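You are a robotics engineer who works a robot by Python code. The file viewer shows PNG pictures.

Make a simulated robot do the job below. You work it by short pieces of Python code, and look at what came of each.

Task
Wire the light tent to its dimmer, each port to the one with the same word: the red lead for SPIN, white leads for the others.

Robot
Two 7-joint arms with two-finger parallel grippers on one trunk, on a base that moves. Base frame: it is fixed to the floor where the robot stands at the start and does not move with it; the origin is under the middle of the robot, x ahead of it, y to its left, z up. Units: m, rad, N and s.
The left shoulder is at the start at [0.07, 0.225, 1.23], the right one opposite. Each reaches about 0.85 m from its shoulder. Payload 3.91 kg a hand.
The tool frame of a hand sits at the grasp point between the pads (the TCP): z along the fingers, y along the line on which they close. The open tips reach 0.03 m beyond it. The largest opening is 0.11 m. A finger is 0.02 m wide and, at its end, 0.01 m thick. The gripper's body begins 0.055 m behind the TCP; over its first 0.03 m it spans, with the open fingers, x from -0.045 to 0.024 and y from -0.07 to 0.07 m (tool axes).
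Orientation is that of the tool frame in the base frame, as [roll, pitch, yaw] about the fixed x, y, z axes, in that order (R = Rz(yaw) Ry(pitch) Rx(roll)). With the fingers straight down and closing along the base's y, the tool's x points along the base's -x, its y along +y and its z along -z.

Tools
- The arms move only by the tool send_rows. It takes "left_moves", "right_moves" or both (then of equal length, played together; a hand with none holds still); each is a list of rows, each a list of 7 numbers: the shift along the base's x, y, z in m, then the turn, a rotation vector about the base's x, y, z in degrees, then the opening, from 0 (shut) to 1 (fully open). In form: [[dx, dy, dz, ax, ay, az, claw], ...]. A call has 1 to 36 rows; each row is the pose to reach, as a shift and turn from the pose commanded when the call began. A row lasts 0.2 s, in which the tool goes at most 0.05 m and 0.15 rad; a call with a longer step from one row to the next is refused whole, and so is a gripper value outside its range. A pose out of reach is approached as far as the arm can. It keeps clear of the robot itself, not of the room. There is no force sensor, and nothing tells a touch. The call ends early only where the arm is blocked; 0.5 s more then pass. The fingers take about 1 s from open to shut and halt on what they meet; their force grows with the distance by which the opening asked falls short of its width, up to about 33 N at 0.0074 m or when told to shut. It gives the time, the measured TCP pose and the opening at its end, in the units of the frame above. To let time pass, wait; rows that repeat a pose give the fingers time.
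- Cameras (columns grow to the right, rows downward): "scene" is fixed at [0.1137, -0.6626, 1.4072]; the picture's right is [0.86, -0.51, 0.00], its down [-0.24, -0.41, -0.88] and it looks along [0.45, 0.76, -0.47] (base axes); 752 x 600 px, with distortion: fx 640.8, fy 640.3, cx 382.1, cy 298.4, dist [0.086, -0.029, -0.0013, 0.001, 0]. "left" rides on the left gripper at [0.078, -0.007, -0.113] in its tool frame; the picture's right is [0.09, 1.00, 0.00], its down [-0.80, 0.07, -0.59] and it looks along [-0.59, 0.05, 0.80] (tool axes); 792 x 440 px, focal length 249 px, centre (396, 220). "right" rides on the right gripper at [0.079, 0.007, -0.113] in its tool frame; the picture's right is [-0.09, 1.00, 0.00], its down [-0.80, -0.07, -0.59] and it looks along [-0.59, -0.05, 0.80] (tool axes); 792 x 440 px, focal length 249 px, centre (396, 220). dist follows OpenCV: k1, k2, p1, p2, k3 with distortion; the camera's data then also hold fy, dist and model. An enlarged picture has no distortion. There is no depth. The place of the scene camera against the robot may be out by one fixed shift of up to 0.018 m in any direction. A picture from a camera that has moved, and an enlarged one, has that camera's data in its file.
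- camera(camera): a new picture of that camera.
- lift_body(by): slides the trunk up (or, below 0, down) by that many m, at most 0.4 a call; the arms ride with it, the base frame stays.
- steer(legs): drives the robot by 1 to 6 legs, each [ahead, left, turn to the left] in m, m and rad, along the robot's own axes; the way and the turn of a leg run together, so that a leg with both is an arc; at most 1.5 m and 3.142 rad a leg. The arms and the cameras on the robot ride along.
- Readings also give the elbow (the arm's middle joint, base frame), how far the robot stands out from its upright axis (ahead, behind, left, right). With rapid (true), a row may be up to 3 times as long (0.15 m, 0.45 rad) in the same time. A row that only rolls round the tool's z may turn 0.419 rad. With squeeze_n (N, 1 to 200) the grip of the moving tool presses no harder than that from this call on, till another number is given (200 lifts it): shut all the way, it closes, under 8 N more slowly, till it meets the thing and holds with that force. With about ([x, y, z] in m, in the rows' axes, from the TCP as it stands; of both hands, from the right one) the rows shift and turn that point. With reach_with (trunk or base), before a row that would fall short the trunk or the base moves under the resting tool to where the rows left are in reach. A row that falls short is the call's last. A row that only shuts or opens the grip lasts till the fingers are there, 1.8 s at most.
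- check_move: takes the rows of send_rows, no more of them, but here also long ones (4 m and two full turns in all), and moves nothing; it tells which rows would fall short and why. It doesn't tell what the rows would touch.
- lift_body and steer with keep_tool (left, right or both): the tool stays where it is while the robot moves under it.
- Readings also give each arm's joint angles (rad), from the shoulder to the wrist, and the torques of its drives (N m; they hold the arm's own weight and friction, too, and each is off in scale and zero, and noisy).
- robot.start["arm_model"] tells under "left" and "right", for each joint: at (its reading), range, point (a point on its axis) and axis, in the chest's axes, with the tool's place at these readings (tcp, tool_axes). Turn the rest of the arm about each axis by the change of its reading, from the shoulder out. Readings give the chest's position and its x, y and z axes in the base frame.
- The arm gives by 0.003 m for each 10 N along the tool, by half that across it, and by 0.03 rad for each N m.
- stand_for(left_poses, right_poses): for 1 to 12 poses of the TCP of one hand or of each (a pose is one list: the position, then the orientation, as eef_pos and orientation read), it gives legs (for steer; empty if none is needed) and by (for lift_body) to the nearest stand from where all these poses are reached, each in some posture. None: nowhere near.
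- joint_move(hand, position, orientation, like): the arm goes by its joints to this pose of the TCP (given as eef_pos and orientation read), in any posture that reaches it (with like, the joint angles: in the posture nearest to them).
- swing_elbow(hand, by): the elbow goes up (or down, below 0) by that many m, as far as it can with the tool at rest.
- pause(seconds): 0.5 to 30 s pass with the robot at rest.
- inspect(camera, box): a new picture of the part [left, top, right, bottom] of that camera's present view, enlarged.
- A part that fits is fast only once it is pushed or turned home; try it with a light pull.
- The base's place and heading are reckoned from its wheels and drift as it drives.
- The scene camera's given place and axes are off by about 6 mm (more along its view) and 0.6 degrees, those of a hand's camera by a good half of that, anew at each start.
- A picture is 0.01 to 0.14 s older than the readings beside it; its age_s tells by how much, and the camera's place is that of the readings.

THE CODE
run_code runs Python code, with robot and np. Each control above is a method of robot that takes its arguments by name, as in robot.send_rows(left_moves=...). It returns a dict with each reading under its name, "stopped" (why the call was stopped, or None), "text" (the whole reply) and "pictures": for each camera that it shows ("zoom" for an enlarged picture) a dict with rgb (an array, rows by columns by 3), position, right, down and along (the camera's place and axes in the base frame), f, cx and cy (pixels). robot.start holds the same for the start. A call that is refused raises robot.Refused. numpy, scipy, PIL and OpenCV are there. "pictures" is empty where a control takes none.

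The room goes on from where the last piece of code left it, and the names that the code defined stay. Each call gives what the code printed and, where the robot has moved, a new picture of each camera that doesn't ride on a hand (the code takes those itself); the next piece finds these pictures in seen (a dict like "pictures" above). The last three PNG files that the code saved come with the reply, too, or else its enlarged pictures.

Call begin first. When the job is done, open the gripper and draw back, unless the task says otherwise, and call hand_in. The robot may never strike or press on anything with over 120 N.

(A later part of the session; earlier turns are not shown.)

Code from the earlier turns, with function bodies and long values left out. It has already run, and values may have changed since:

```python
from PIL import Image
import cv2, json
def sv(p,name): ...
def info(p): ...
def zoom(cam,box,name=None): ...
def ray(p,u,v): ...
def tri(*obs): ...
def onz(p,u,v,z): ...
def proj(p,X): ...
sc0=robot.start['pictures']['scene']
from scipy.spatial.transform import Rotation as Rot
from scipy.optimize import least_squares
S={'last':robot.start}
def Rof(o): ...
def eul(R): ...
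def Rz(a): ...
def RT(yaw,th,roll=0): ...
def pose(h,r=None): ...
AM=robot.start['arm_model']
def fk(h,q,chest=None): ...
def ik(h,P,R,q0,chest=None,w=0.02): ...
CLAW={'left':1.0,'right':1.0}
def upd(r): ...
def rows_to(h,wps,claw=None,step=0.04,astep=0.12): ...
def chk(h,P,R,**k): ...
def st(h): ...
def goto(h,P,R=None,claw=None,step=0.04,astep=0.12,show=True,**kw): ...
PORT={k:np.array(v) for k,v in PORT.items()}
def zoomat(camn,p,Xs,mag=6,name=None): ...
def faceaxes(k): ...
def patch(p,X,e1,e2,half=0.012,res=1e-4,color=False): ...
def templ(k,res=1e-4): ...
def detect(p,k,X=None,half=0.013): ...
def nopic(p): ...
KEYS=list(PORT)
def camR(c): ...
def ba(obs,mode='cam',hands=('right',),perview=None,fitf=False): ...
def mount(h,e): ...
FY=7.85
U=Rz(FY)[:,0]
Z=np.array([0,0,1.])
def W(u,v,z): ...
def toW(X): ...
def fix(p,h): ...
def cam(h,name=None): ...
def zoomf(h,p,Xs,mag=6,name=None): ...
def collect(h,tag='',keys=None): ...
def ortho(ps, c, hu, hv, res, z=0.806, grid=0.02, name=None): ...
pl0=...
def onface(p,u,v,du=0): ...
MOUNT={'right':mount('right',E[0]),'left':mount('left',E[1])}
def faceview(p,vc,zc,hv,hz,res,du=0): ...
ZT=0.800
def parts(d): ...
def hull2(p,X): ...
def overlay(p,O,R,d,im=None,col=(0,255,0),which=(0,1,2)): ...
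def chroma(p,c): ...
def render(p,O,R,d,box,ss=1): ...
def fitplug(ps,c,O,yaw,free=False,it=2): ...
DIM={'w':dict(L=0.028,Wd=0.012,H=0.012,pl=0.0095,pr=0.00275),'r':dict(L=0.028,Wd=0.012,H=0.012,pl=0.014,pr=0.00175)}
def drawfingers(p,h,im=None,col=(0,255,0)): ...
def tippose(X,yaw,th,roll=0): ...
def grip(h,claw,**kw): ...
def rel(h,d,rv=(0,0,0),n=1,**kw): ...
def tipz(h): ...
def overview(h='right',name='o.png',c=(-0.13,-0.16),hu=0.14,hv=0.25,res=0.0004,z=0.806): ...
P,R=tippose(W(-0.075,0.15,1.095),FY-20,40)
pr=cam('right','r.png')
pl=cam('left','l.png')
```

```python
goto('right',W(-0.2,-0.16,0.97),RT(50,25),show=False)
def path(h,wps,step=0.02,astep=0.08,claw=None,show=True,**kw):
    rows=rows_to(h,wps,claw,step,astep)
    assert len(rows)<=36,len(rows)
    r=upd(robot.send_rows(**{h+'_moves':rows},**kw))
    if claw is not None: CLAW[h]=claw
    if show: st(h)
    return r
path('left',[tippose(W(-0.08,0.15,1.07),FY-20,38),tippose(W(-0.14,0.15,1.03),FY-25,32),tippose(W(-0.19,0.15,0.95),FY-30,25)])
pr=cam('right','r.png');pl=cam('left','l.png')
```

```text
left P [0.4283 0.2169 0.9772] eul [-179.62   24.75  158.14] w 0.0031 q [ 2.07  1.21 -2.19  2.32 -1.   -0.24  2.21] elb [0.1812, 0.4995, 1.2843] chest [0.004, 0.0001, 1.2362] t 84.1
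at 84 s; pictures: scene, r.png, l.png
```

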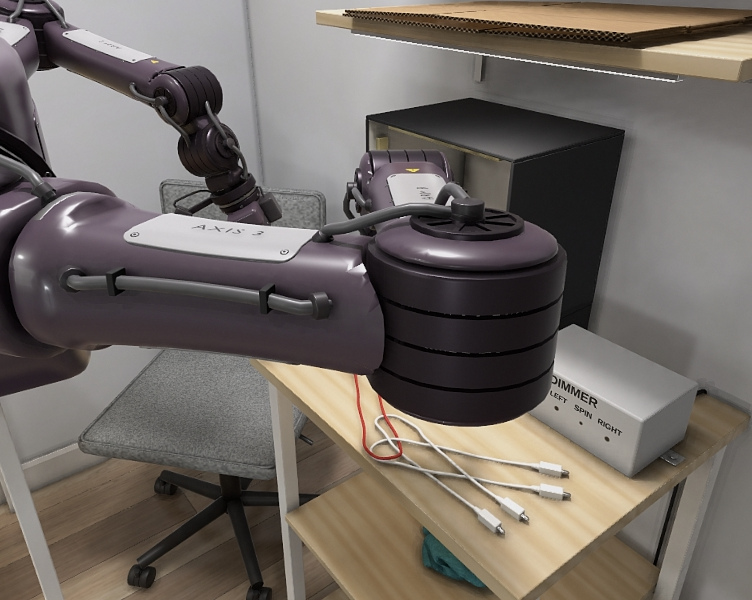

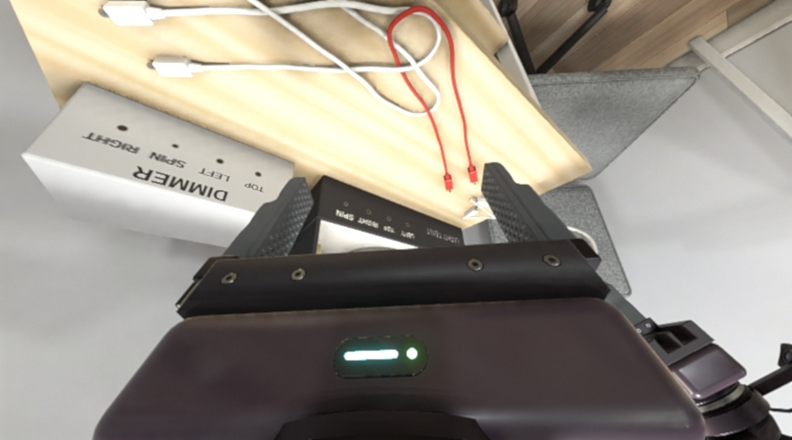

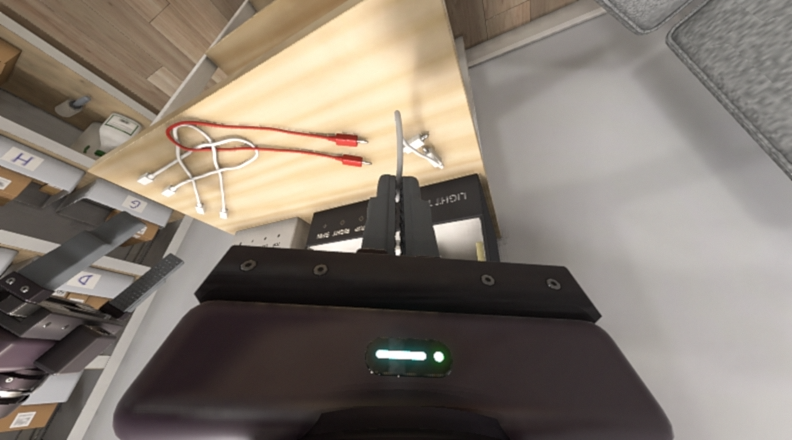

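```python
path('left',[tippose(W(-0.225,0.14,0.90),FY-40,18),tippose(W(-0.235,0.125,0.84),FY-45,8)],step=0.015)
goto('right',W(-0.17,-0.12,0.97),RT(25,8))
_=overview(c=(-0.14,0.0),hu=0.15,hv=0.22);pl=cam('left','l.png')
```

```text
left P [0.3972 0.1847 0.8696] eul [179.56   8.31 142.9 ] w 0.0031 q [ 1.76  0.88 -2.18  2.12 -0.98 -0.22  2.07] elb [0.2743, 0.445, 1.2649] chest [0.0044, -0.0003, 1.236] t 87.0
right P [ 0.4955 -0.0517  0.9696] eul [ 179.85    8.08 -155.04] w 0.1101 q [ 1.74  0.42 -1.8   1.7  -1.3   0.02  2.42] elb [0.3484, -0.3294, 1.2827] chest [0.0049, -0.0, 1.2385] t 88.7
at 89 s; pictures: scene, r.png, o.png, l.png
```

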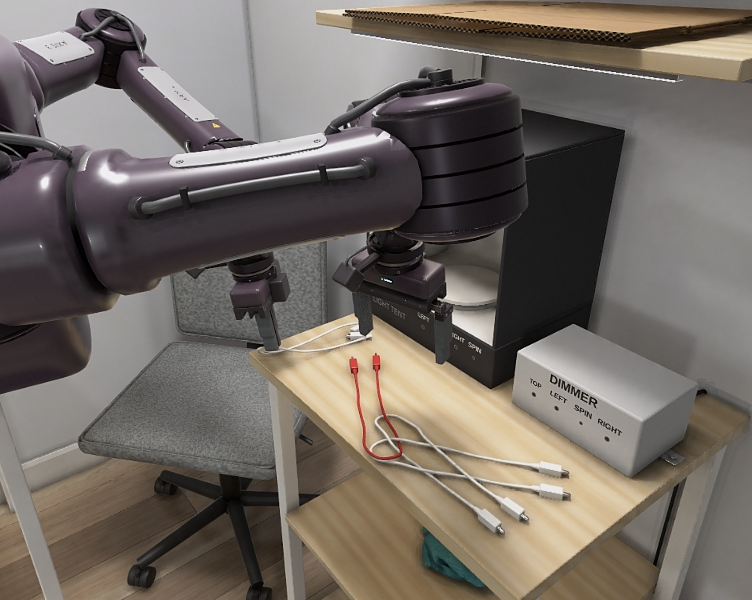

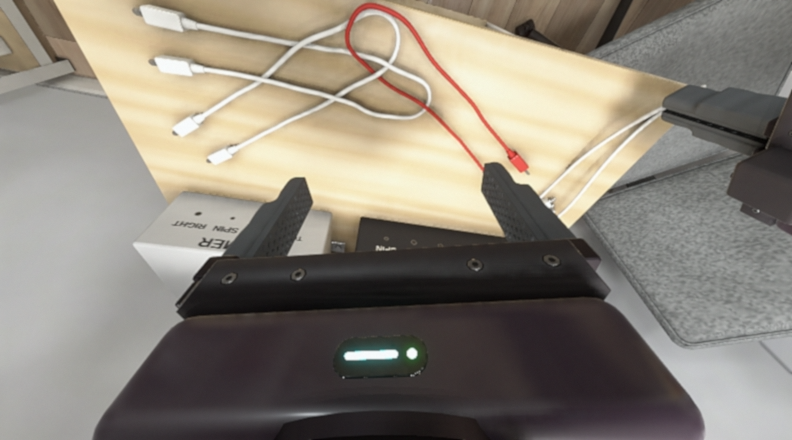

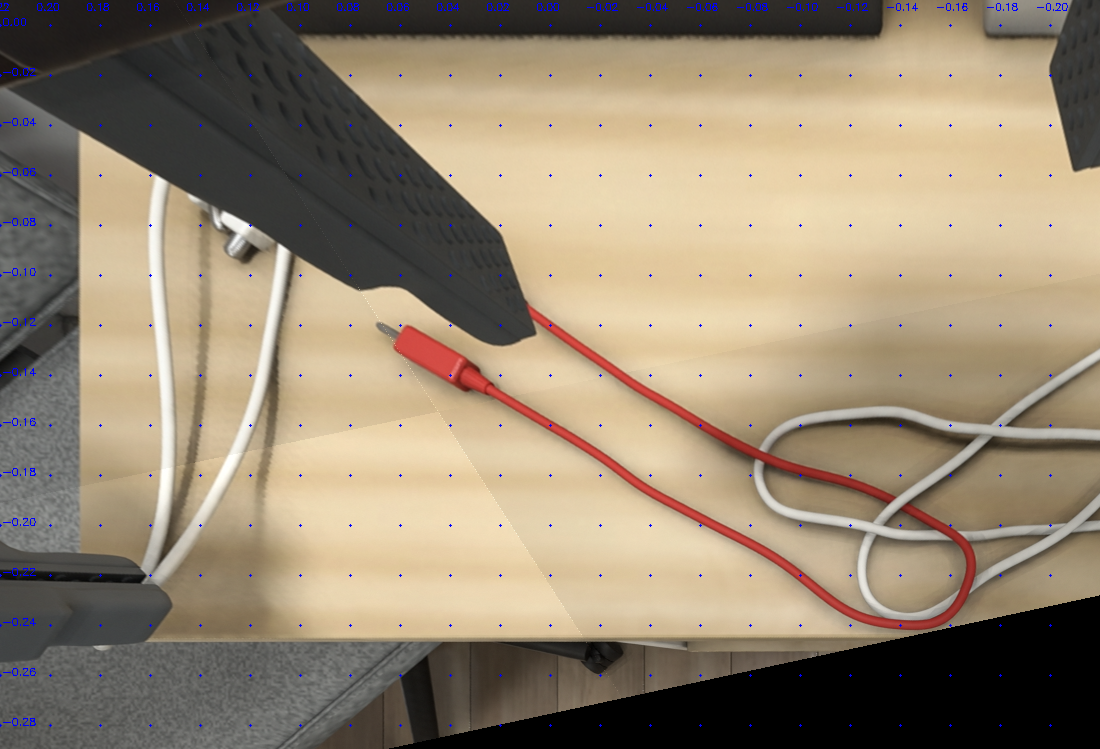

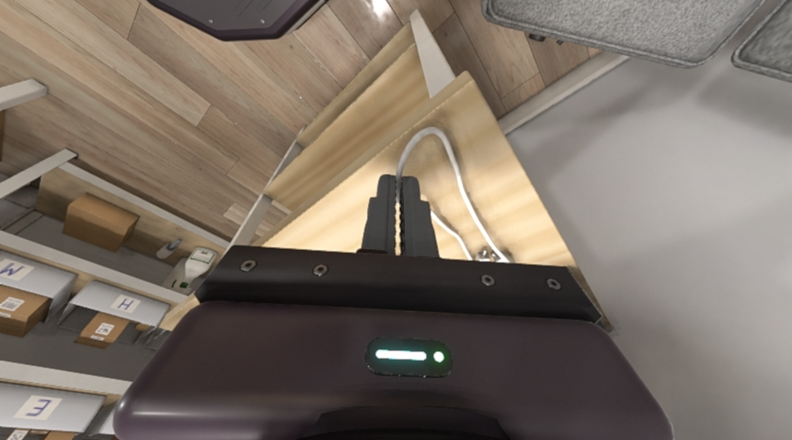

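```python
goto('right',W(-0.17,-0.08,0.95),RT(60,15))
pr=cam('right','r.png')
z=zoomf('right',pr,[W(-0.07,0.12,0.81)],5,'a.png')
z=zoom('scene',[250,300,400,400],'b.png')
```

```text
right P [ 0.4926 -0.0128  0.9499] eul [-179.97   15.3  -120.09] w 0.1101 q [ 1.78  0.41 -1.92  1.74 -1.02  0.06  1.87] elb [0.3484, -0.3322, 1.2869] chest [0.0053, 0.0012, 1.2371] t 90.6
at 91 s; pictures: scene, r.png, a.png, b.png
```

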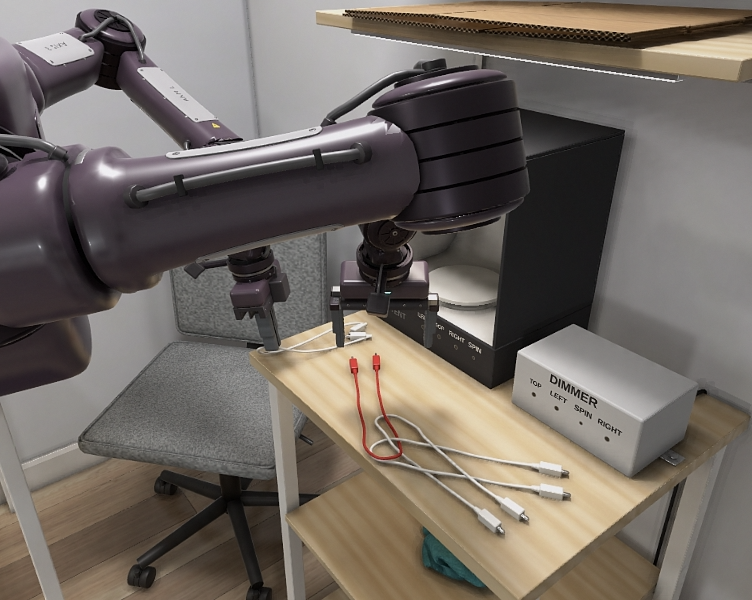

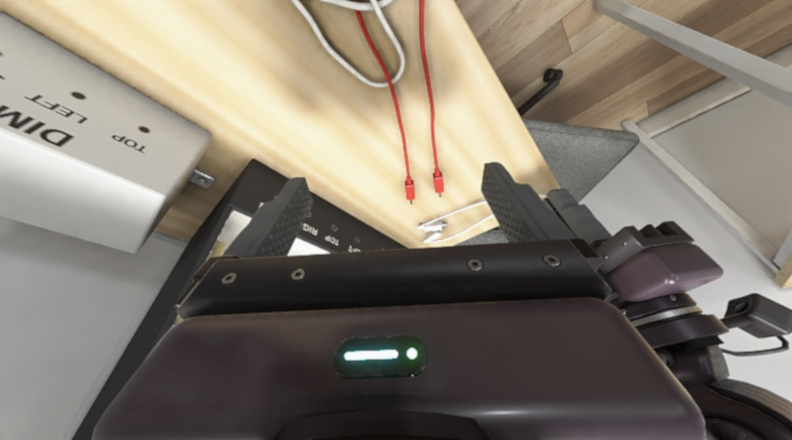

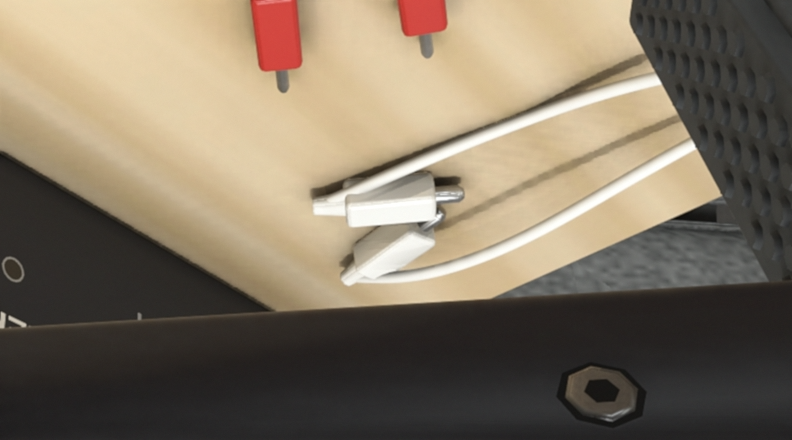

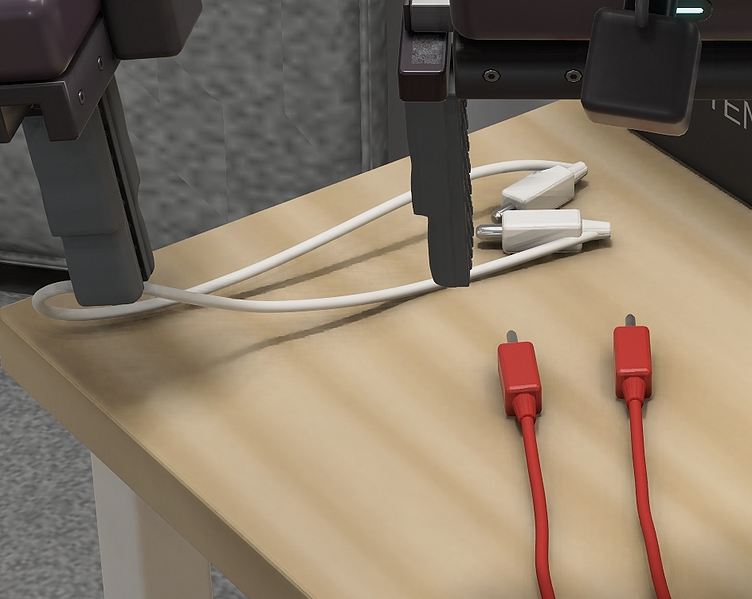

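```python
path('left',[tippose(W(-0.215,0.115,0.82),FY-45,7),tippose(W(-0.215,0.115,0.805),FY-45,6)],step=0.01)
grip('left',0.18)
path('left',[tippose(W(-0.215,0.115,0.87),FY-45,10)],step=0.02)
pl=cam('left','l.png')
path('left',[tippose(W(-0.17,0.15,0.95),FY-55,25)],step=0.03,claw=1.0)
z=zoom('scene',[230,290,400,400],'b.png')
```

```text
left P [0.4167 0.1752 0.8375] eul [-179.85    6.02  143.07] w 0.0031 q [ 1.66  0.77 -2.17  1.96 -0.95 -0.18  2.04] elb [0.2983, 0.4195, 1.2474] chest [0.0055, 0.001, 1.2371] t 92.8
left P [0.4169 0.1774 0.898 ] eul [179.91   9.68 142.44] w 0.0199 q [ 1.81  0.88 -2.12  2.1  -1.03 -0.14  2.08] elb [0.2729, 0.4442, 1.2723] chest [0.0053, 0.0007, 1.2341] t 94.9
left P [0.4508 0.2224 0.9768] eul [-179.91   25.27  133.1 ] w 0.1101 q [ 1.95  1.26 -2.08  2.16 -0.95 -0.01  1.62] elb [0.172, 0.5064, 1.2706] chest [0.0059, 0.0009, 1.2389] t 96.2
at 96 s; pictures: scene, l.png, b.png
```

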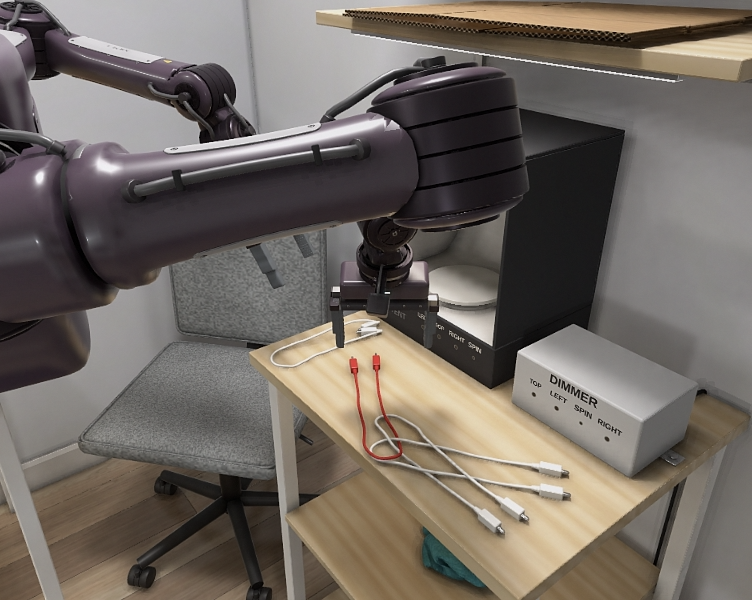

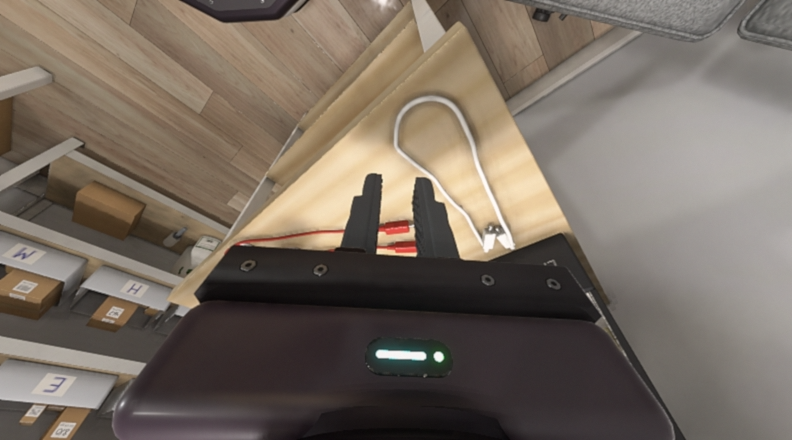

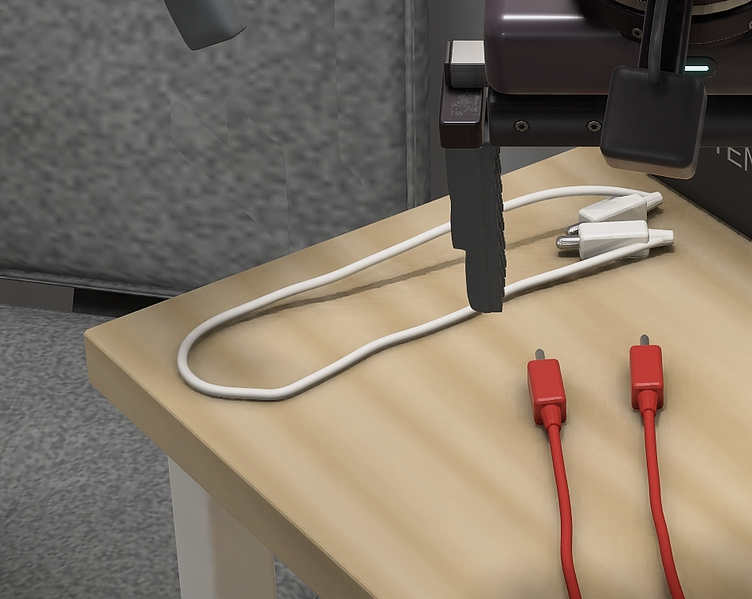

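```python
rs=np.random.RandomState(1)
def bestik(h,P,R,cz,n=12):
    rg=np.array(AM[h]['range']);out=[]
    for i in range(n):
        q,e,mg,pts=ik(h,P,R,rs.uniform(rg[:,0],rg[:,1]),chest=np.array([0.005,0,cz]),w=0.1)
        if e<0.001 and not any(np.abs(q-o[0]).max()<0.3 for o in out): out.append((q,mg,pts[3]))
    return sorted(out,key=lambda o:-o[1])
for cz in (1.235,1.33):
  for n,(X,yw) in {'C1':(W(-0.16,-0.32,0.806),FY-87),'C2':(W(-0.196,-0.317,0.806),FY-89),'B1':(W(-0.069,-0.305,0.806),FY-55),'tRIGHT':(W(-0.015,-0.054,0.84),FY),'tLEFT':(W(-0.015,0.025,0.84),FY),'dRIGHT':(W(-0.015,-0.334,0.84),FY)}.items():
    for o in bestik('right',*tippose(X,yw,25),cz): print(cz,n,o[0].round(2),round(o[1],2),o[2].round(2))
```

```text
1.235 C1 [ 1.64  0.31 -2.28  1.35 -1.24 -0.07 -2.27] 0.22 [ 0.36 -0.3   1.24]
1.235 C1 [ 0.39  0.34 -0.59  1.52  0.29 -1.82  1.55] 0.19 [ 0.2  -0.31  0.98]
1.235 C2 [ 1.68  0.35 -2.31  1.51 -1.24 -0.09 -2.14] 0.22 [ 0.36 -0.31  1.25]
1.235 C2 [ 0.3   0.39 -0.58  1.65  0.25 -1.86  1.64] 0.15 [ 0.17 -0.33  0.97]
1.235 B1 [ 0.48  0.23 -0.49  1.33  0.08 -1.53  1.14] 0.48 [ 0.22 -0.28  0.98]
1.235 B1 [ 1.62  0.27 -2.28  1.18 -1.03 -0.14 -2.9 ] 0.1 [ 0.36 -0.29  1.24]
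1.235 tRIGHT [ 0.81 -0.01 -0.73  1.05 -0.84 -1.18  1.38] 0.39 [ 0.3  -0.21  1.04]
1.235 tLEFT [ 0.91 -0.18 -0.86  0.85 -0.76 -1.14  1.45] 0.22 [ 0.31 -0.16  1.07]
1.235 dRIGHT [ 0.6   0.21 -0.03  1.17 -0.87 -1.21  0.7 ] 0.6 [ 0.25 -0.29  1.  ]
1.235 dRIGHT [ 1.18  0.66 -1.32  1.13 -0.99 -0.37  1.71] 0.48 [ 0.3  -0.39  1.14]
1.33 C1 [ 0.37  0.23 -0.64  1.22  0.59 -1.55  1.32] 0.45 [ 0.19 -0.28  1.06]
1.33 C1 [ 1.32  0.28 -2.11  1.04 -1.2  -0.27 -2.45] 0.27 [ 0.35 -0.29  1.25]
1.33 C2 [ 0.29  0.31 -0.68  1.37  0.58 -1.61  1.42] 0.4 [ 0.17 -0.3   1.06]
1.33 C2 [ 1.34  0.34 -2.13  1.21 -1.22 -0.3  -2.31] 0.25 [ 0.35 -0.31  1.25]
1.33 C2 [ 0.34 -0.27 -0.07  1.12  1.47 -0.91  0.14] 0.0 [ 0.19 -0.14  1.06]
1.33 B1 [ 0.53  0.24 -0.61  1.05 -0.2  -1.27  1.5 ] 0.64 [ 0.23 -0.29  1.09]
1.33 B1 [ 1.37  0.16 -2.31  0.89 -0.89 -0.15 -2.97] 0.03 [ 0.36 -0.26  1.26]
1.33 tRIGHT [ 0.84 -0.01 -1.    0.81 -0.61 -0.9   1.36] 0.39 [ 0.3  -0.2   1.14]
1.33 tLEFT [ 0.85 -0.25 -0.95  0.58 -0.39 -0.94  1.17] 0.15 [ 0.29 -0.13  1.15]
1.33 dRIGHT [ 0.68  0.38 -0.49  0.92 -0.74 -0.79  0.9 ] 0.72 [ 0.26 -0.33  1.12]
1.33 dRIGHT [ 1.25 -0.4   1.8   0.91  0.76 -0.29 -2.19] 0.0 [ 0.34 -0.13  1.24]
at 96 s; pictures: none, as the robot has not moved
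```

```python
goto('right',*tippose(W(-0.15,-0.27,0.90),FY,25),claw=0.3)
for i in range(3):
    upd(robot.swing_elbow(hand='right',by=-0.12));st('right')
    if S['last']['right_elbow'][2]<1.03: break
r=chk('right',*tippose(W(-0.16,-0.31,0.86),FY-87,25))
```

```text
right P [ 0.5244 -0.2014  0.9289] eul [ 179.85   24.75 -171.83] w 0.0334 q [ 1.7   0.91 -1.97  1.92 -0.97 -0.35  2.37] elb [0.2698, -0.4503, 1.2617] chest [0.0041, 0.0005, 1.2397] t 98.7
right P [ 0.5244 -0.2011  0.9287] eul [ 179.85   24.75 -171.83] w 0.0334 q [ 1.03  0.92 -1.1   1.88 -1.32 -0.58  2.17] elb [0.2442, -0.452, 1.1458] chest [0.0049, 0.0008, 1.2364] t 100.4
right P [ 0.5245 -0.1995  0.9288] eul [ 179.74   24.75 -171.83] w 0.0334 q [ 0.79  0.82 -0.79  1.85 -1.45 -0.7   2.09] elb [0.2351, -0.433, 1.0967] chest [0.0046, -0.0001, 1.2394] t 101.3
right P [ 0.5245 -0.1995  0.929 ] eul [ 179.97   24.92 -171.83] w 0.0334 q [ 0.8   0.82 -0.8   1.85 -1.45 -0.7   2.1 ] elb [0.2351, -0.433, 1.0967] chest [0.0046, -0.0001, 1.2394] t 102.0
right hand would fall short: row 6, 7, 8, 9, 10, 11, 12, 13 (row 6: joint 5, 7 at its end (1 is at the shoulder); short by 0.002 m and 0.07 rad; another posture of the arm reaches the last pose; with reach_with the robot looks for a place from which the rows are in reach)
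at 102 s; pictures: scene
```

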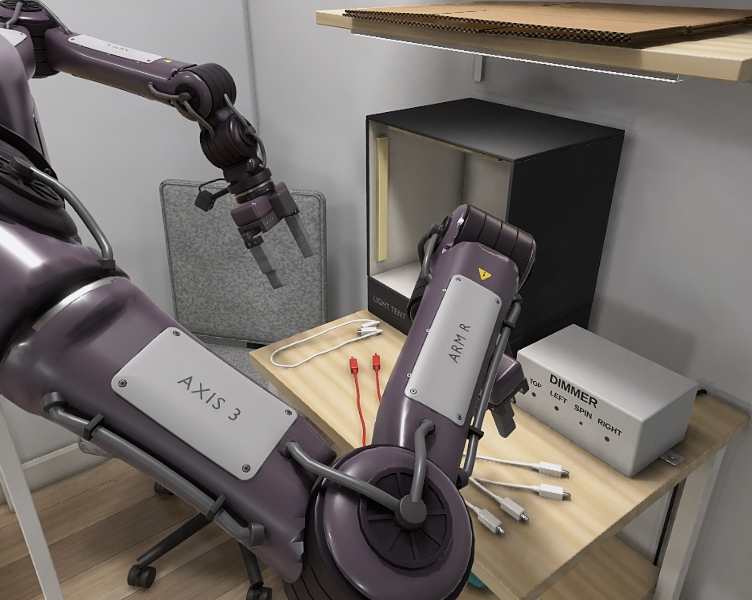

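```python
r=upd(robot.lift_body(by=0.09,keep_tool='both'));st('right');st('left')
goto('right',*tippose(W(-0.12,-0.27,0.875),FY,27))
for i in range(3):
    upd(robot.swing_elbow(hand='right',by=-0.1));st('right')
    if S['last']['right_joint angles'][2]>-0.45: break
r=chk('right',*tippose(W(-0.16,-0.31,0.86),FY-87,25))
```

```text
right P [ 0.5245 -0.2004  0.9279] eul [ 179.97   24.92 -171.83] w 0.0334 q [ 0.63  0.82 -0.87  1.75 -1.09 -0.77  1.81] elb [0.2085, -0.4328, 1.1601] chest [0.0052, -0.0002, 1.3257] t 104.0
left P [0.4513 0.2228 0.9767] eul [-179.91   25.15  133.1 ] w 0.1101 q [ 1.77  1.19 -2.2   2.05 -0.69 -0.13  1.51] elb [0.1977, 0.4964, 1.3407] chest [0.0052, -0.0002, 1.3257] t 104.0
right P [ 0.5543 -0.1952  0.9021] eul [ 179.91   26.64 -172.29] w 0.0334 q [ 0.63  0.76 -0.91  1.62 -0.92 -0.76  1.66] elb [0.2142, -0.4195, 1.1511] chest [0.0058, 0.0009, 1.3262] t 104.7
right P [ 0.5539 -0.1952  0.902 ] eul [ 179.97   26.81 -172.29] w 0.0334 q [ 0.19  0.34 -0.2   1.63 -0.83 -1.12  0.96] elb [0.142, -0.3219, 1.0554] chest [0.005, 0.0008, 1.3283] t 106.4
every row is in reach
at 106 s; pictures: scene
```

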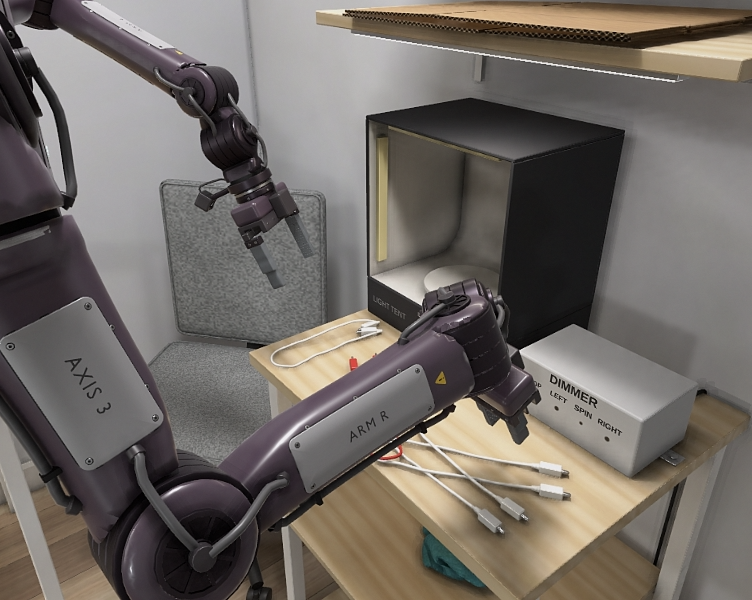

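```python
goto('right',*tippose(W(-0.16,-0.315,0.865),FY-87,22),claw=0.3)
def lookplug(h,c,Ow,yawrel,mag=4,name='a.png'):
    p=cam(h);O=W(Ow[0],Ow[1],0.806)
    z=zoomf(h,p,[O-0.014*Rz(FY+yawrel)[:,0]],mag)
    O,yw,d,e=fitplug([z],c,O,FY+yawrel)
    im=overlay(z,O,Rz(yw),d)
    Image.fromarray(np.vstack([p['rgb'],im])).save(name)
    print('plug',toW(O),'yawrel',round(yw-FY,1),'err',round(e,3))
    return O,yw
O,yw=lookplug('right','w',(-0.159,-0.335),-87)
```

```text
right P [ 0.5315 -0.2337  0.8916] eul [-179.85   22.    100.61] w 0.0334 q [ 0.32  0.28 -0.46  1.48  0.03 -1.73  1.72] elb [0.1792, -0.3015, 1.059] chest [0.0054, 0.001, 1.3283] t 109.4
plug [-0.1578 -0.3319  0.806 ] yawrel -85.3 err 0.168
at 109 s; pictures: scene, a.png
```

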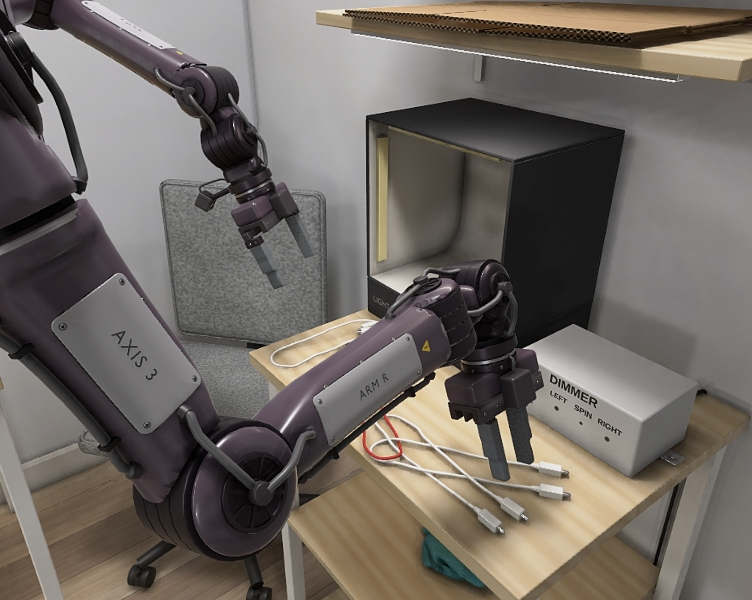

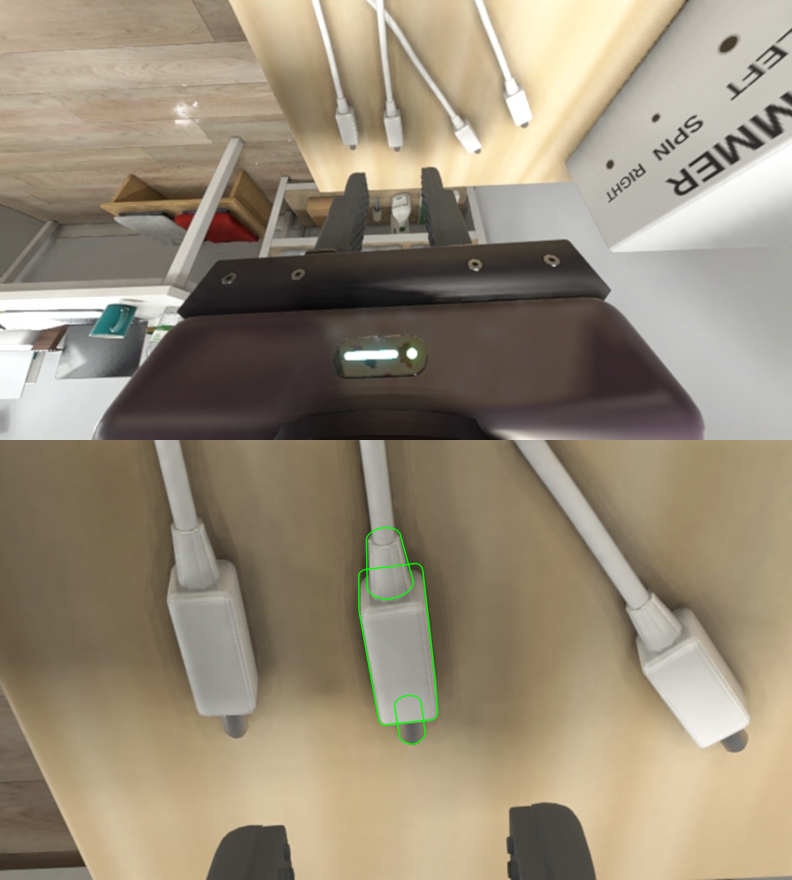

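```python
def descend(h,O,yw,th=25,back=0.0145,claw=0.24,clear=0.0012):
    d=Rz(yw)[:,0];zc=ZT+clear+0.01*np.sin(np.radians(th))
    X=O-back*d;X[2]=zc
    goto(h,*tippose(X+[0,0,0.018],yw,th),claw=claw,step=0.02,show=False)
    goto(h,*tippose(X+[0,0,0.002],yw,th),step=0.008,show=False)
    goto(h,*tippose(X,yw,th),step=0.004)
    print('tipz',round(tipz(h),4))
descend('right',O,yw)
p=cam('right');za=zoomf('right',p,[O-0.014*Rz(yw)[:,0]],4)
O2,yw2,d,e=fitplug([za],'w',O,yw);print(toW(O2),yw2-FY)
grip('right',0.0);upd(robot.pause(seconds=0.5));st('right')
p=cam('right');zb=zoomf('right',p,[O-0.014*Rz(yw)[:,0]],4)
Image.fromarray(np.vstack([overlay(za,O,Rz(yw),DIM['w']),overlay(zb,O,Rz(yw),DIM['w'])])).save('a.png')
```

```text
right P [ 0.5323 -0.235   0.8341] eul [179.79  25.15 102.16] w 0.0263 q [ 0.35  0.29 -0.58  1.3   0.06 -1.57  1.77] elb [0.1864, -0.2997, 1.0608] chest [0.0053, 0.001, 1.3283] t 112.6
tipz 0.8026
[-0.1595 -0.3359  0.806 ] -85.8526085109251
right P [ 0.532  -0.2351  0.834 ] eul [179.91  25.15 102.16] w 0.0109 q [ 0.35  0.29 -0.58  1.3   0.06 -1.57  1.77] elb [0.1864, -0.2997, 1.0608] chest [0.0053, 0.001, 1.3283] t 114.1
at 114 s; pictures: scene, a.png
```

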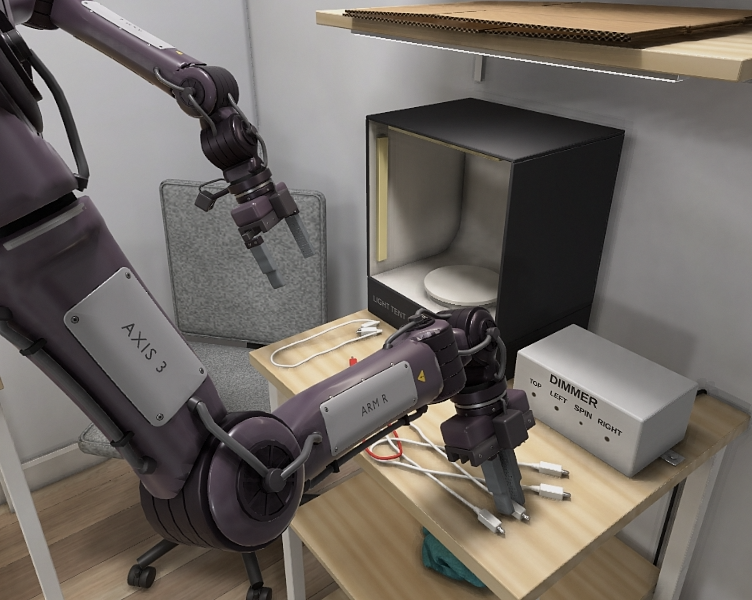

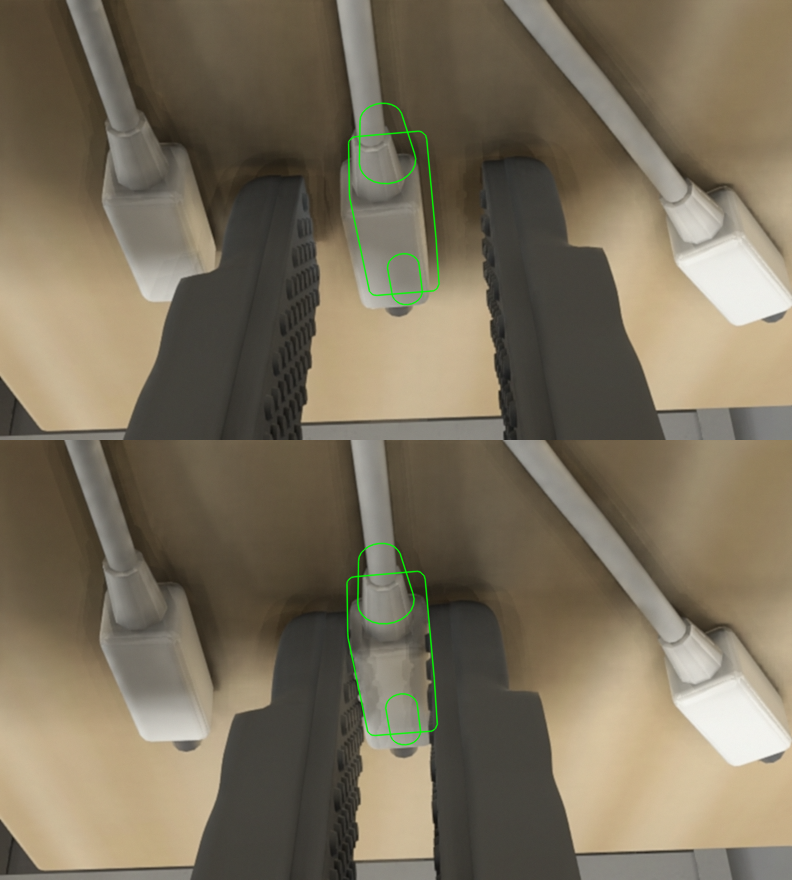

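```python
print(S['last']['right_joint torques'])
P,R=pose('right')
path('right',[(P+[0,0,0.03],R)],step=0.01)
print(S['last']['right_joint torques'])
path('right',[tippose(W(-0.12,-0.27,0.88),FY-60,25),tippose(W(-0.08,-0.19,0.90),FY-25,25)],step=0.015,astep=0.08)
goto('left',*tippose(W(-0.2,0.07,0.95),FY-65,20))
_=overview('left')
```

```text
[11.71, 2.05, 2.64, 7.51, 0.5, -0.09, -0.16]
right P [ 0.5328 -0.2352  0.8631] eul [179.91  25.15 102.16] w 0.0109 q [ 0.34  0.3  -0.56  1.39  0.06 -1.65  1.74] elb [0.183, -0.3075, 1.0642] chest [0.0052, 0.001, 1.3283] t 115.3
[12.26, 1.84, 2.77, 7.44, 0.45, -0.18, -0.22]
right P [ 0.5832 -0.1047  0.9251] eul [179.85  24.98 162.49] w 0.0109 q [ 0.41  0.2  -0.53  1.49 -0.45 -1.44  1.26] elb [0.2061, -0.27, 1.0635] chest [0.0051, 0.0015, 1.3289] t 118.6
left P [0.4336 0.1397 0.979 ] eul [179.62  19.82 122.33] w 0.1101 q [ 1.71  0.91 -2.09  2.07 -0.82 -0.15  1.63] elb [0.2673, 0.4482, 1.3456] chest [0.0045, 0.0006, 1.325] t 119.7
at 120 s; pictures: scene, l.png, o.png
```

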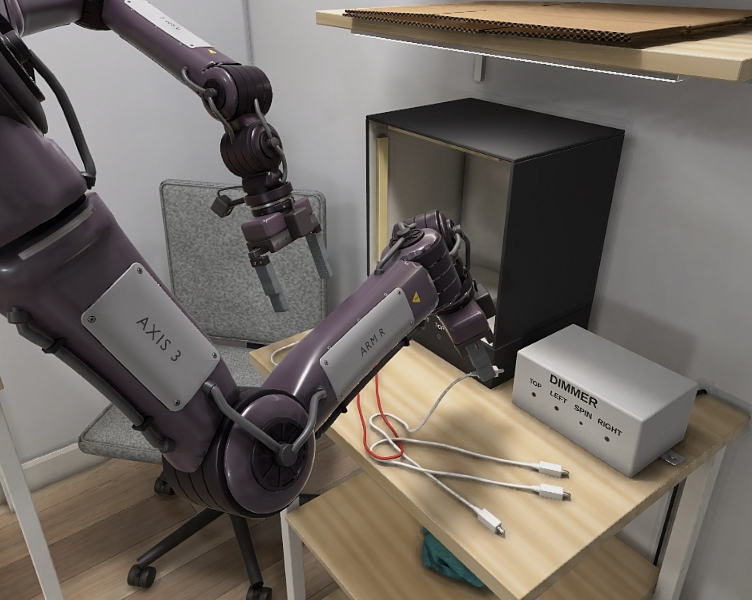

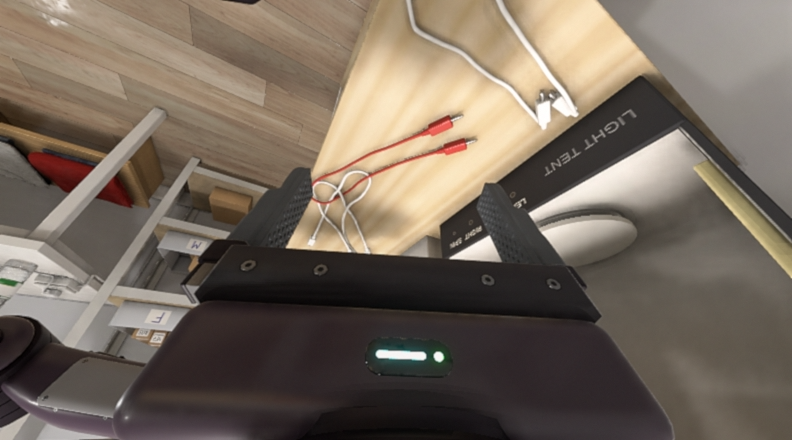

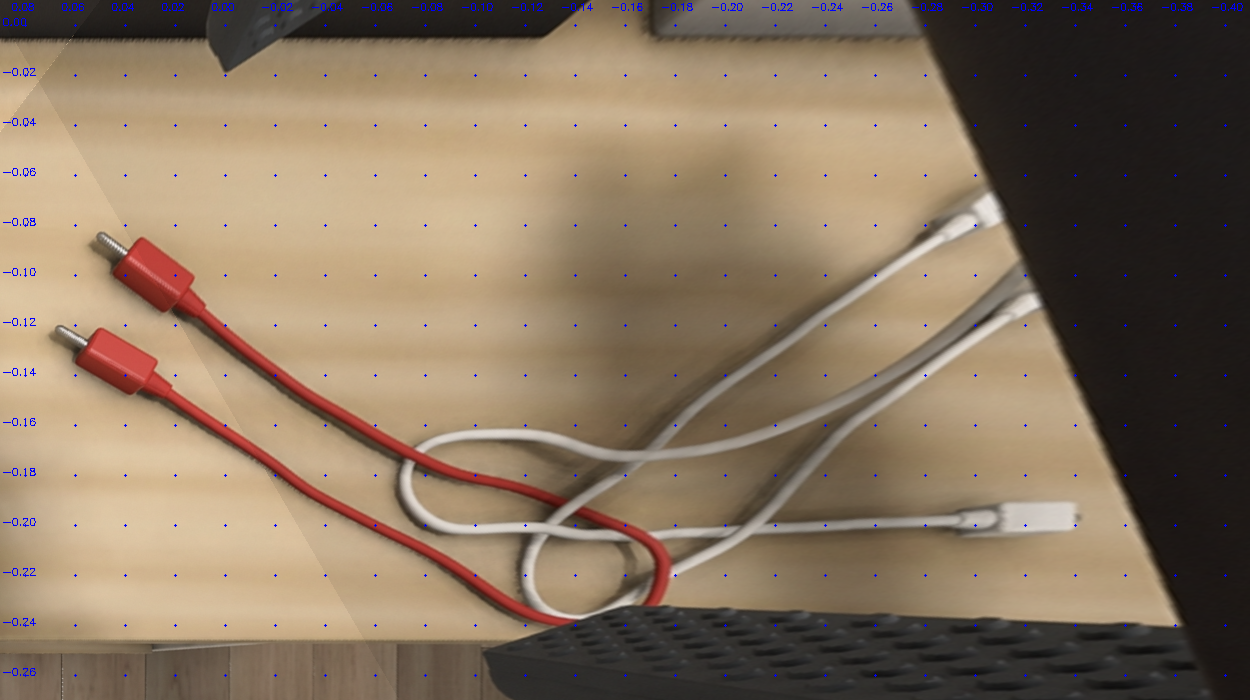

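```python
def obspose(T,az=-62,el=25,D=0.32,th=37,h='left'):
    R=RT(FY+az,th);a=np.radians(FY+az);e=np.radians(el)
    d=np.array([np.cos(a)*np.cos(e),np.sin(a)*np.cos(e),-np.sin(e)])
    return np.array(T)-D*d-R@MOUNT[h][0],R
k='tRIGHT';pw=toW(PORT[k])
goto('left',*obspose(PORT[k]-0.015*U),claw=0.5)
path('right',[tippose(W(-0.07,-0.12,0.885),FY-5,25),tippose(W(-0.055,pw[1],0.842),FY,25)],step=0.015)
upd(robot.pause(seconds=0.5))
pl=cam('left','l.png');pr=cam('right')
P,R=pose('right');tc=P+0.03*R[:,2]
zl=zoomf('left',pl,[tc+0.025*U],6);zr=zoomf('right',pr,[tc+0.015*U],4)
O=tc+0.018*U-0.0005*Z
Image.fromarray(np.vstack([overlay(zl,O,Rz(FY),DIM['w']),overlay(zr,O,Rz(FY),DIM['w'])])).save('a.png')
```

```text
left P [0.5565 0.166  0.9328] eul [-179.91   36.96  125.99] w 0.0553 q [ 1.49  0.89 -2.08  1.63 -0.37  0.06  1.35] elb [0.272, 0.4458, 1.3] chest [0.0057, 0.0013, 1.329] t 121.1
right P [0.5907 0.0269 0.8673] eul [-179.62   24.81 -171.89] w 0.0109 q [ 0.58  0.04 -0.8   1.13 -0.42 -1.13  1.05] elb [0.2459, -0.2237, 1.0854] chest [0.0052, 0.0022, 1.3282] t 123.8
at 124 s; pictures: scene, l.png, a.png
```

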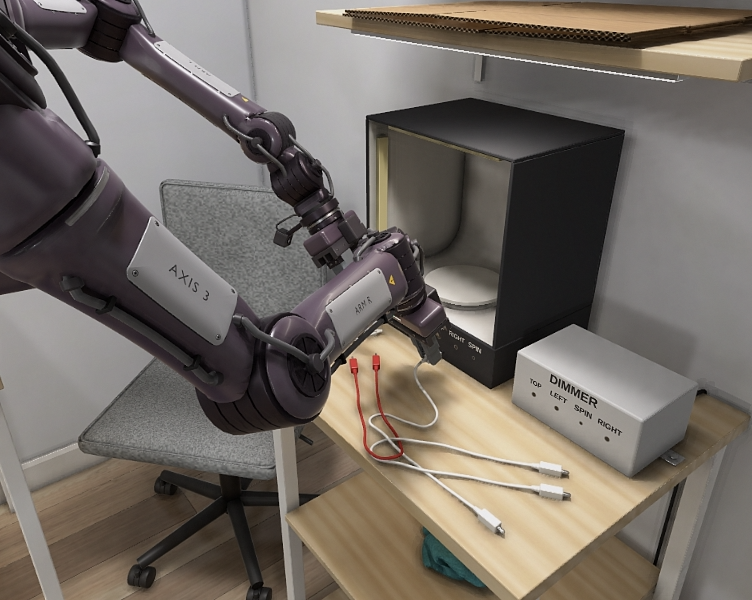

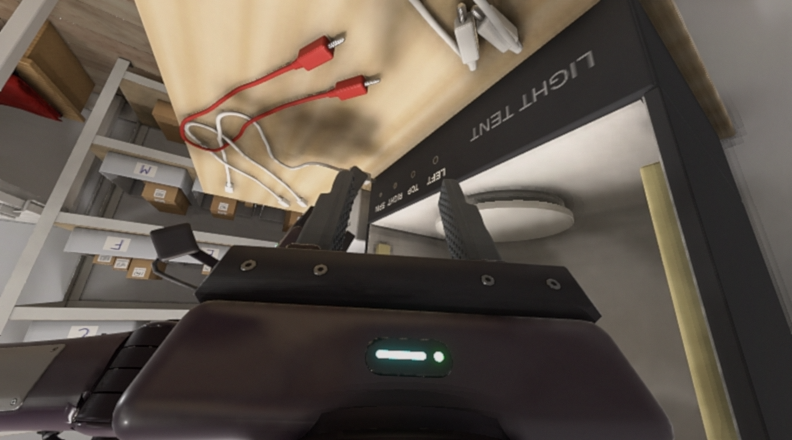

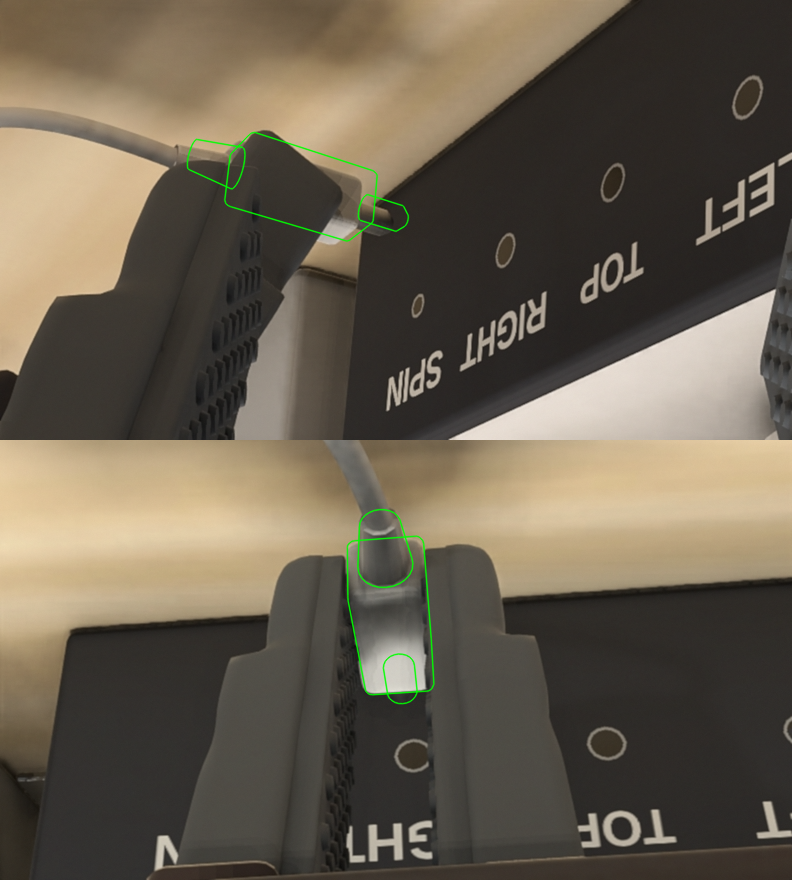

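```python
goto('left',*obspose(PORT[k]-0.02*U,th=45),claw=0.5)
upd(robot.pause(seconds=0.5))
def register(h,p,keys,thr=0.85,verbose=True):
    dets=[];zs=[]
    for kk in keys:
        u=proj(p,PORT[kk])
        if not(8<u[0]<784 and 5<u[1]<260): continue
        z=None
        for zz in zs:
            w=proj(zz,PORT[kk])
            if 60<w[0]<730 and 60<w[1]<380: z=zz
        if z is None: z=zoomf(h,p,[PORT[kk]],6);zs.append(z)
        u,s=detect(z,kk,half=0.011)
        if u is not None and s>thr: dets.append((kk,np.array([(u[0]-z['cx'])/z['f'],(u[1]-z['cy'])/z['f']])))
    C0=np.array(p['position']);R0=camR(p)
    def f(x):
        C=C0+x[:3]/1000;Rc=Rot.from_rotvec(x[3:]/1000).as_matrix()@R0;res=[]
        for kk,xy in dets:
            q=Rc.T@(PORT[kk]-C);res+=list((q[:2]/q[2]-xy)*q[2]*1000/0.05)
        return np.r_[res,x[:3]/1.0,x[3:]/2.0]
    s=least_squares(f,np.zeros(6),loss='soft_l1',f_scale=2.0);x=s.x
    if verbose: print(h,'reg',[d[0] for d in dets],x.round(2),'res',np.abs(f(x)[:-6]*0.05).max().round(2) if dets else None)
    C=C0+x[:3]/1000;Rc=Rot.from_rotvec(x[3:]/1000).as_matrix()@R0
    def app(z):
        q=dict(z);q['position']=C;q['right'],q['down'],q['along']=Rc.T;return q
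    return app
def crop(p,X,half,size=500,gamma=0.6):
    # upright virtual view aimed at X, 'half' metres each way
    C=np.array(p['position']);a=X-C;D=np.linalg.norm(a);a=a/D;r=np.cross(a,Z);r/=np.linalg.norm(r);d=np.cross(a,r)
    w,hh=(size,size) if np.isscalar(size) else size
    f=w/2/(half/D);xs=(np.arange(w)+0.5-w/2)/f;ys=(np.arange(hh)+0.5-hh/2)/f
    G=C+a+xs[None,:,None]*r+ys[:,None,None]*d
    uv=(proj(p,G.reshape(-1,3)).reshape(hh,w,2)-0.5).astype(np.float32)
    im=cv2.remap(p['rgb'],uv[...,0],uv[...,1],cv2.INTER_CUBIC)
    im=(255*(im/255.)**gamma).astype(np.uint8)
    return dict(rgb=im,position=C,right=r,down=d,along=a,f=f,cx=w/2,cy=hh/2)
TK=['tLEFT','tTOP','tRIGHT','tSPIN'];DK=['dTOP','dLEFT','dSPIN','dRIGHT']
def views(k,X,halfl=0.035,halfr=0.025):
    pl=cam('left');pr=cam('right')
    keys=TK if k[0]=='t' else DK
    al=register('left',pl,keys);ar=register('right',pr,KEYS)
    zl=al(zoomf('left',pl,[X],6));zr=ar(zoomf('right',pr,[X],6))
    P,R=pose('right');t,Rm=MOUNT['right'];Rt=camR(zr)@Rm.T;Pt=zr['position']-Rt@t
    return crop(zl,X,halfl,(800,500)),crop(zr,X,halfr,(500,500)),Pt,Rt
P,R=pose('right');tc=P+0.03*R[:,2]
cl,cr,Pt,Rt=views(k,tc+0.008*U)
print(toW(P),toW(Pt))
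Image.fromarray(np.hstack([cl['rgb'],cr['rgb']])).save('a.png')
```

```text
left P [0.5537 0.1619 0.9518] eul [179.91  45.09 126.11] w 0.0553 q [ 1.44  0.97 -2.05  1.69 -0.23  0.07  1.3 ] elb [0.2508, 0.462, 1.2966] chest [0.0047, 0.0019, 1.3282] t 125.2
left reg ['tLEFT', 'tTOP', 'tRIGHT', 'tSPIN'] [ 0.06 -0.62 -0.46  0.    0.29  0.64] res 0.01
right reg ['dTOP', 'dLEFT', 'dSPIN', 'dRIGHT', 'tLEFT', 'tTOP'] [ 0.31 -0.62 -0.51  0.75  0.37  0.16] res 0.02
[-0.066  -0.0541  0.8696] [-0.0658 -0.0547  0.8691]
at 126 s; pictures: scene, a.png
```

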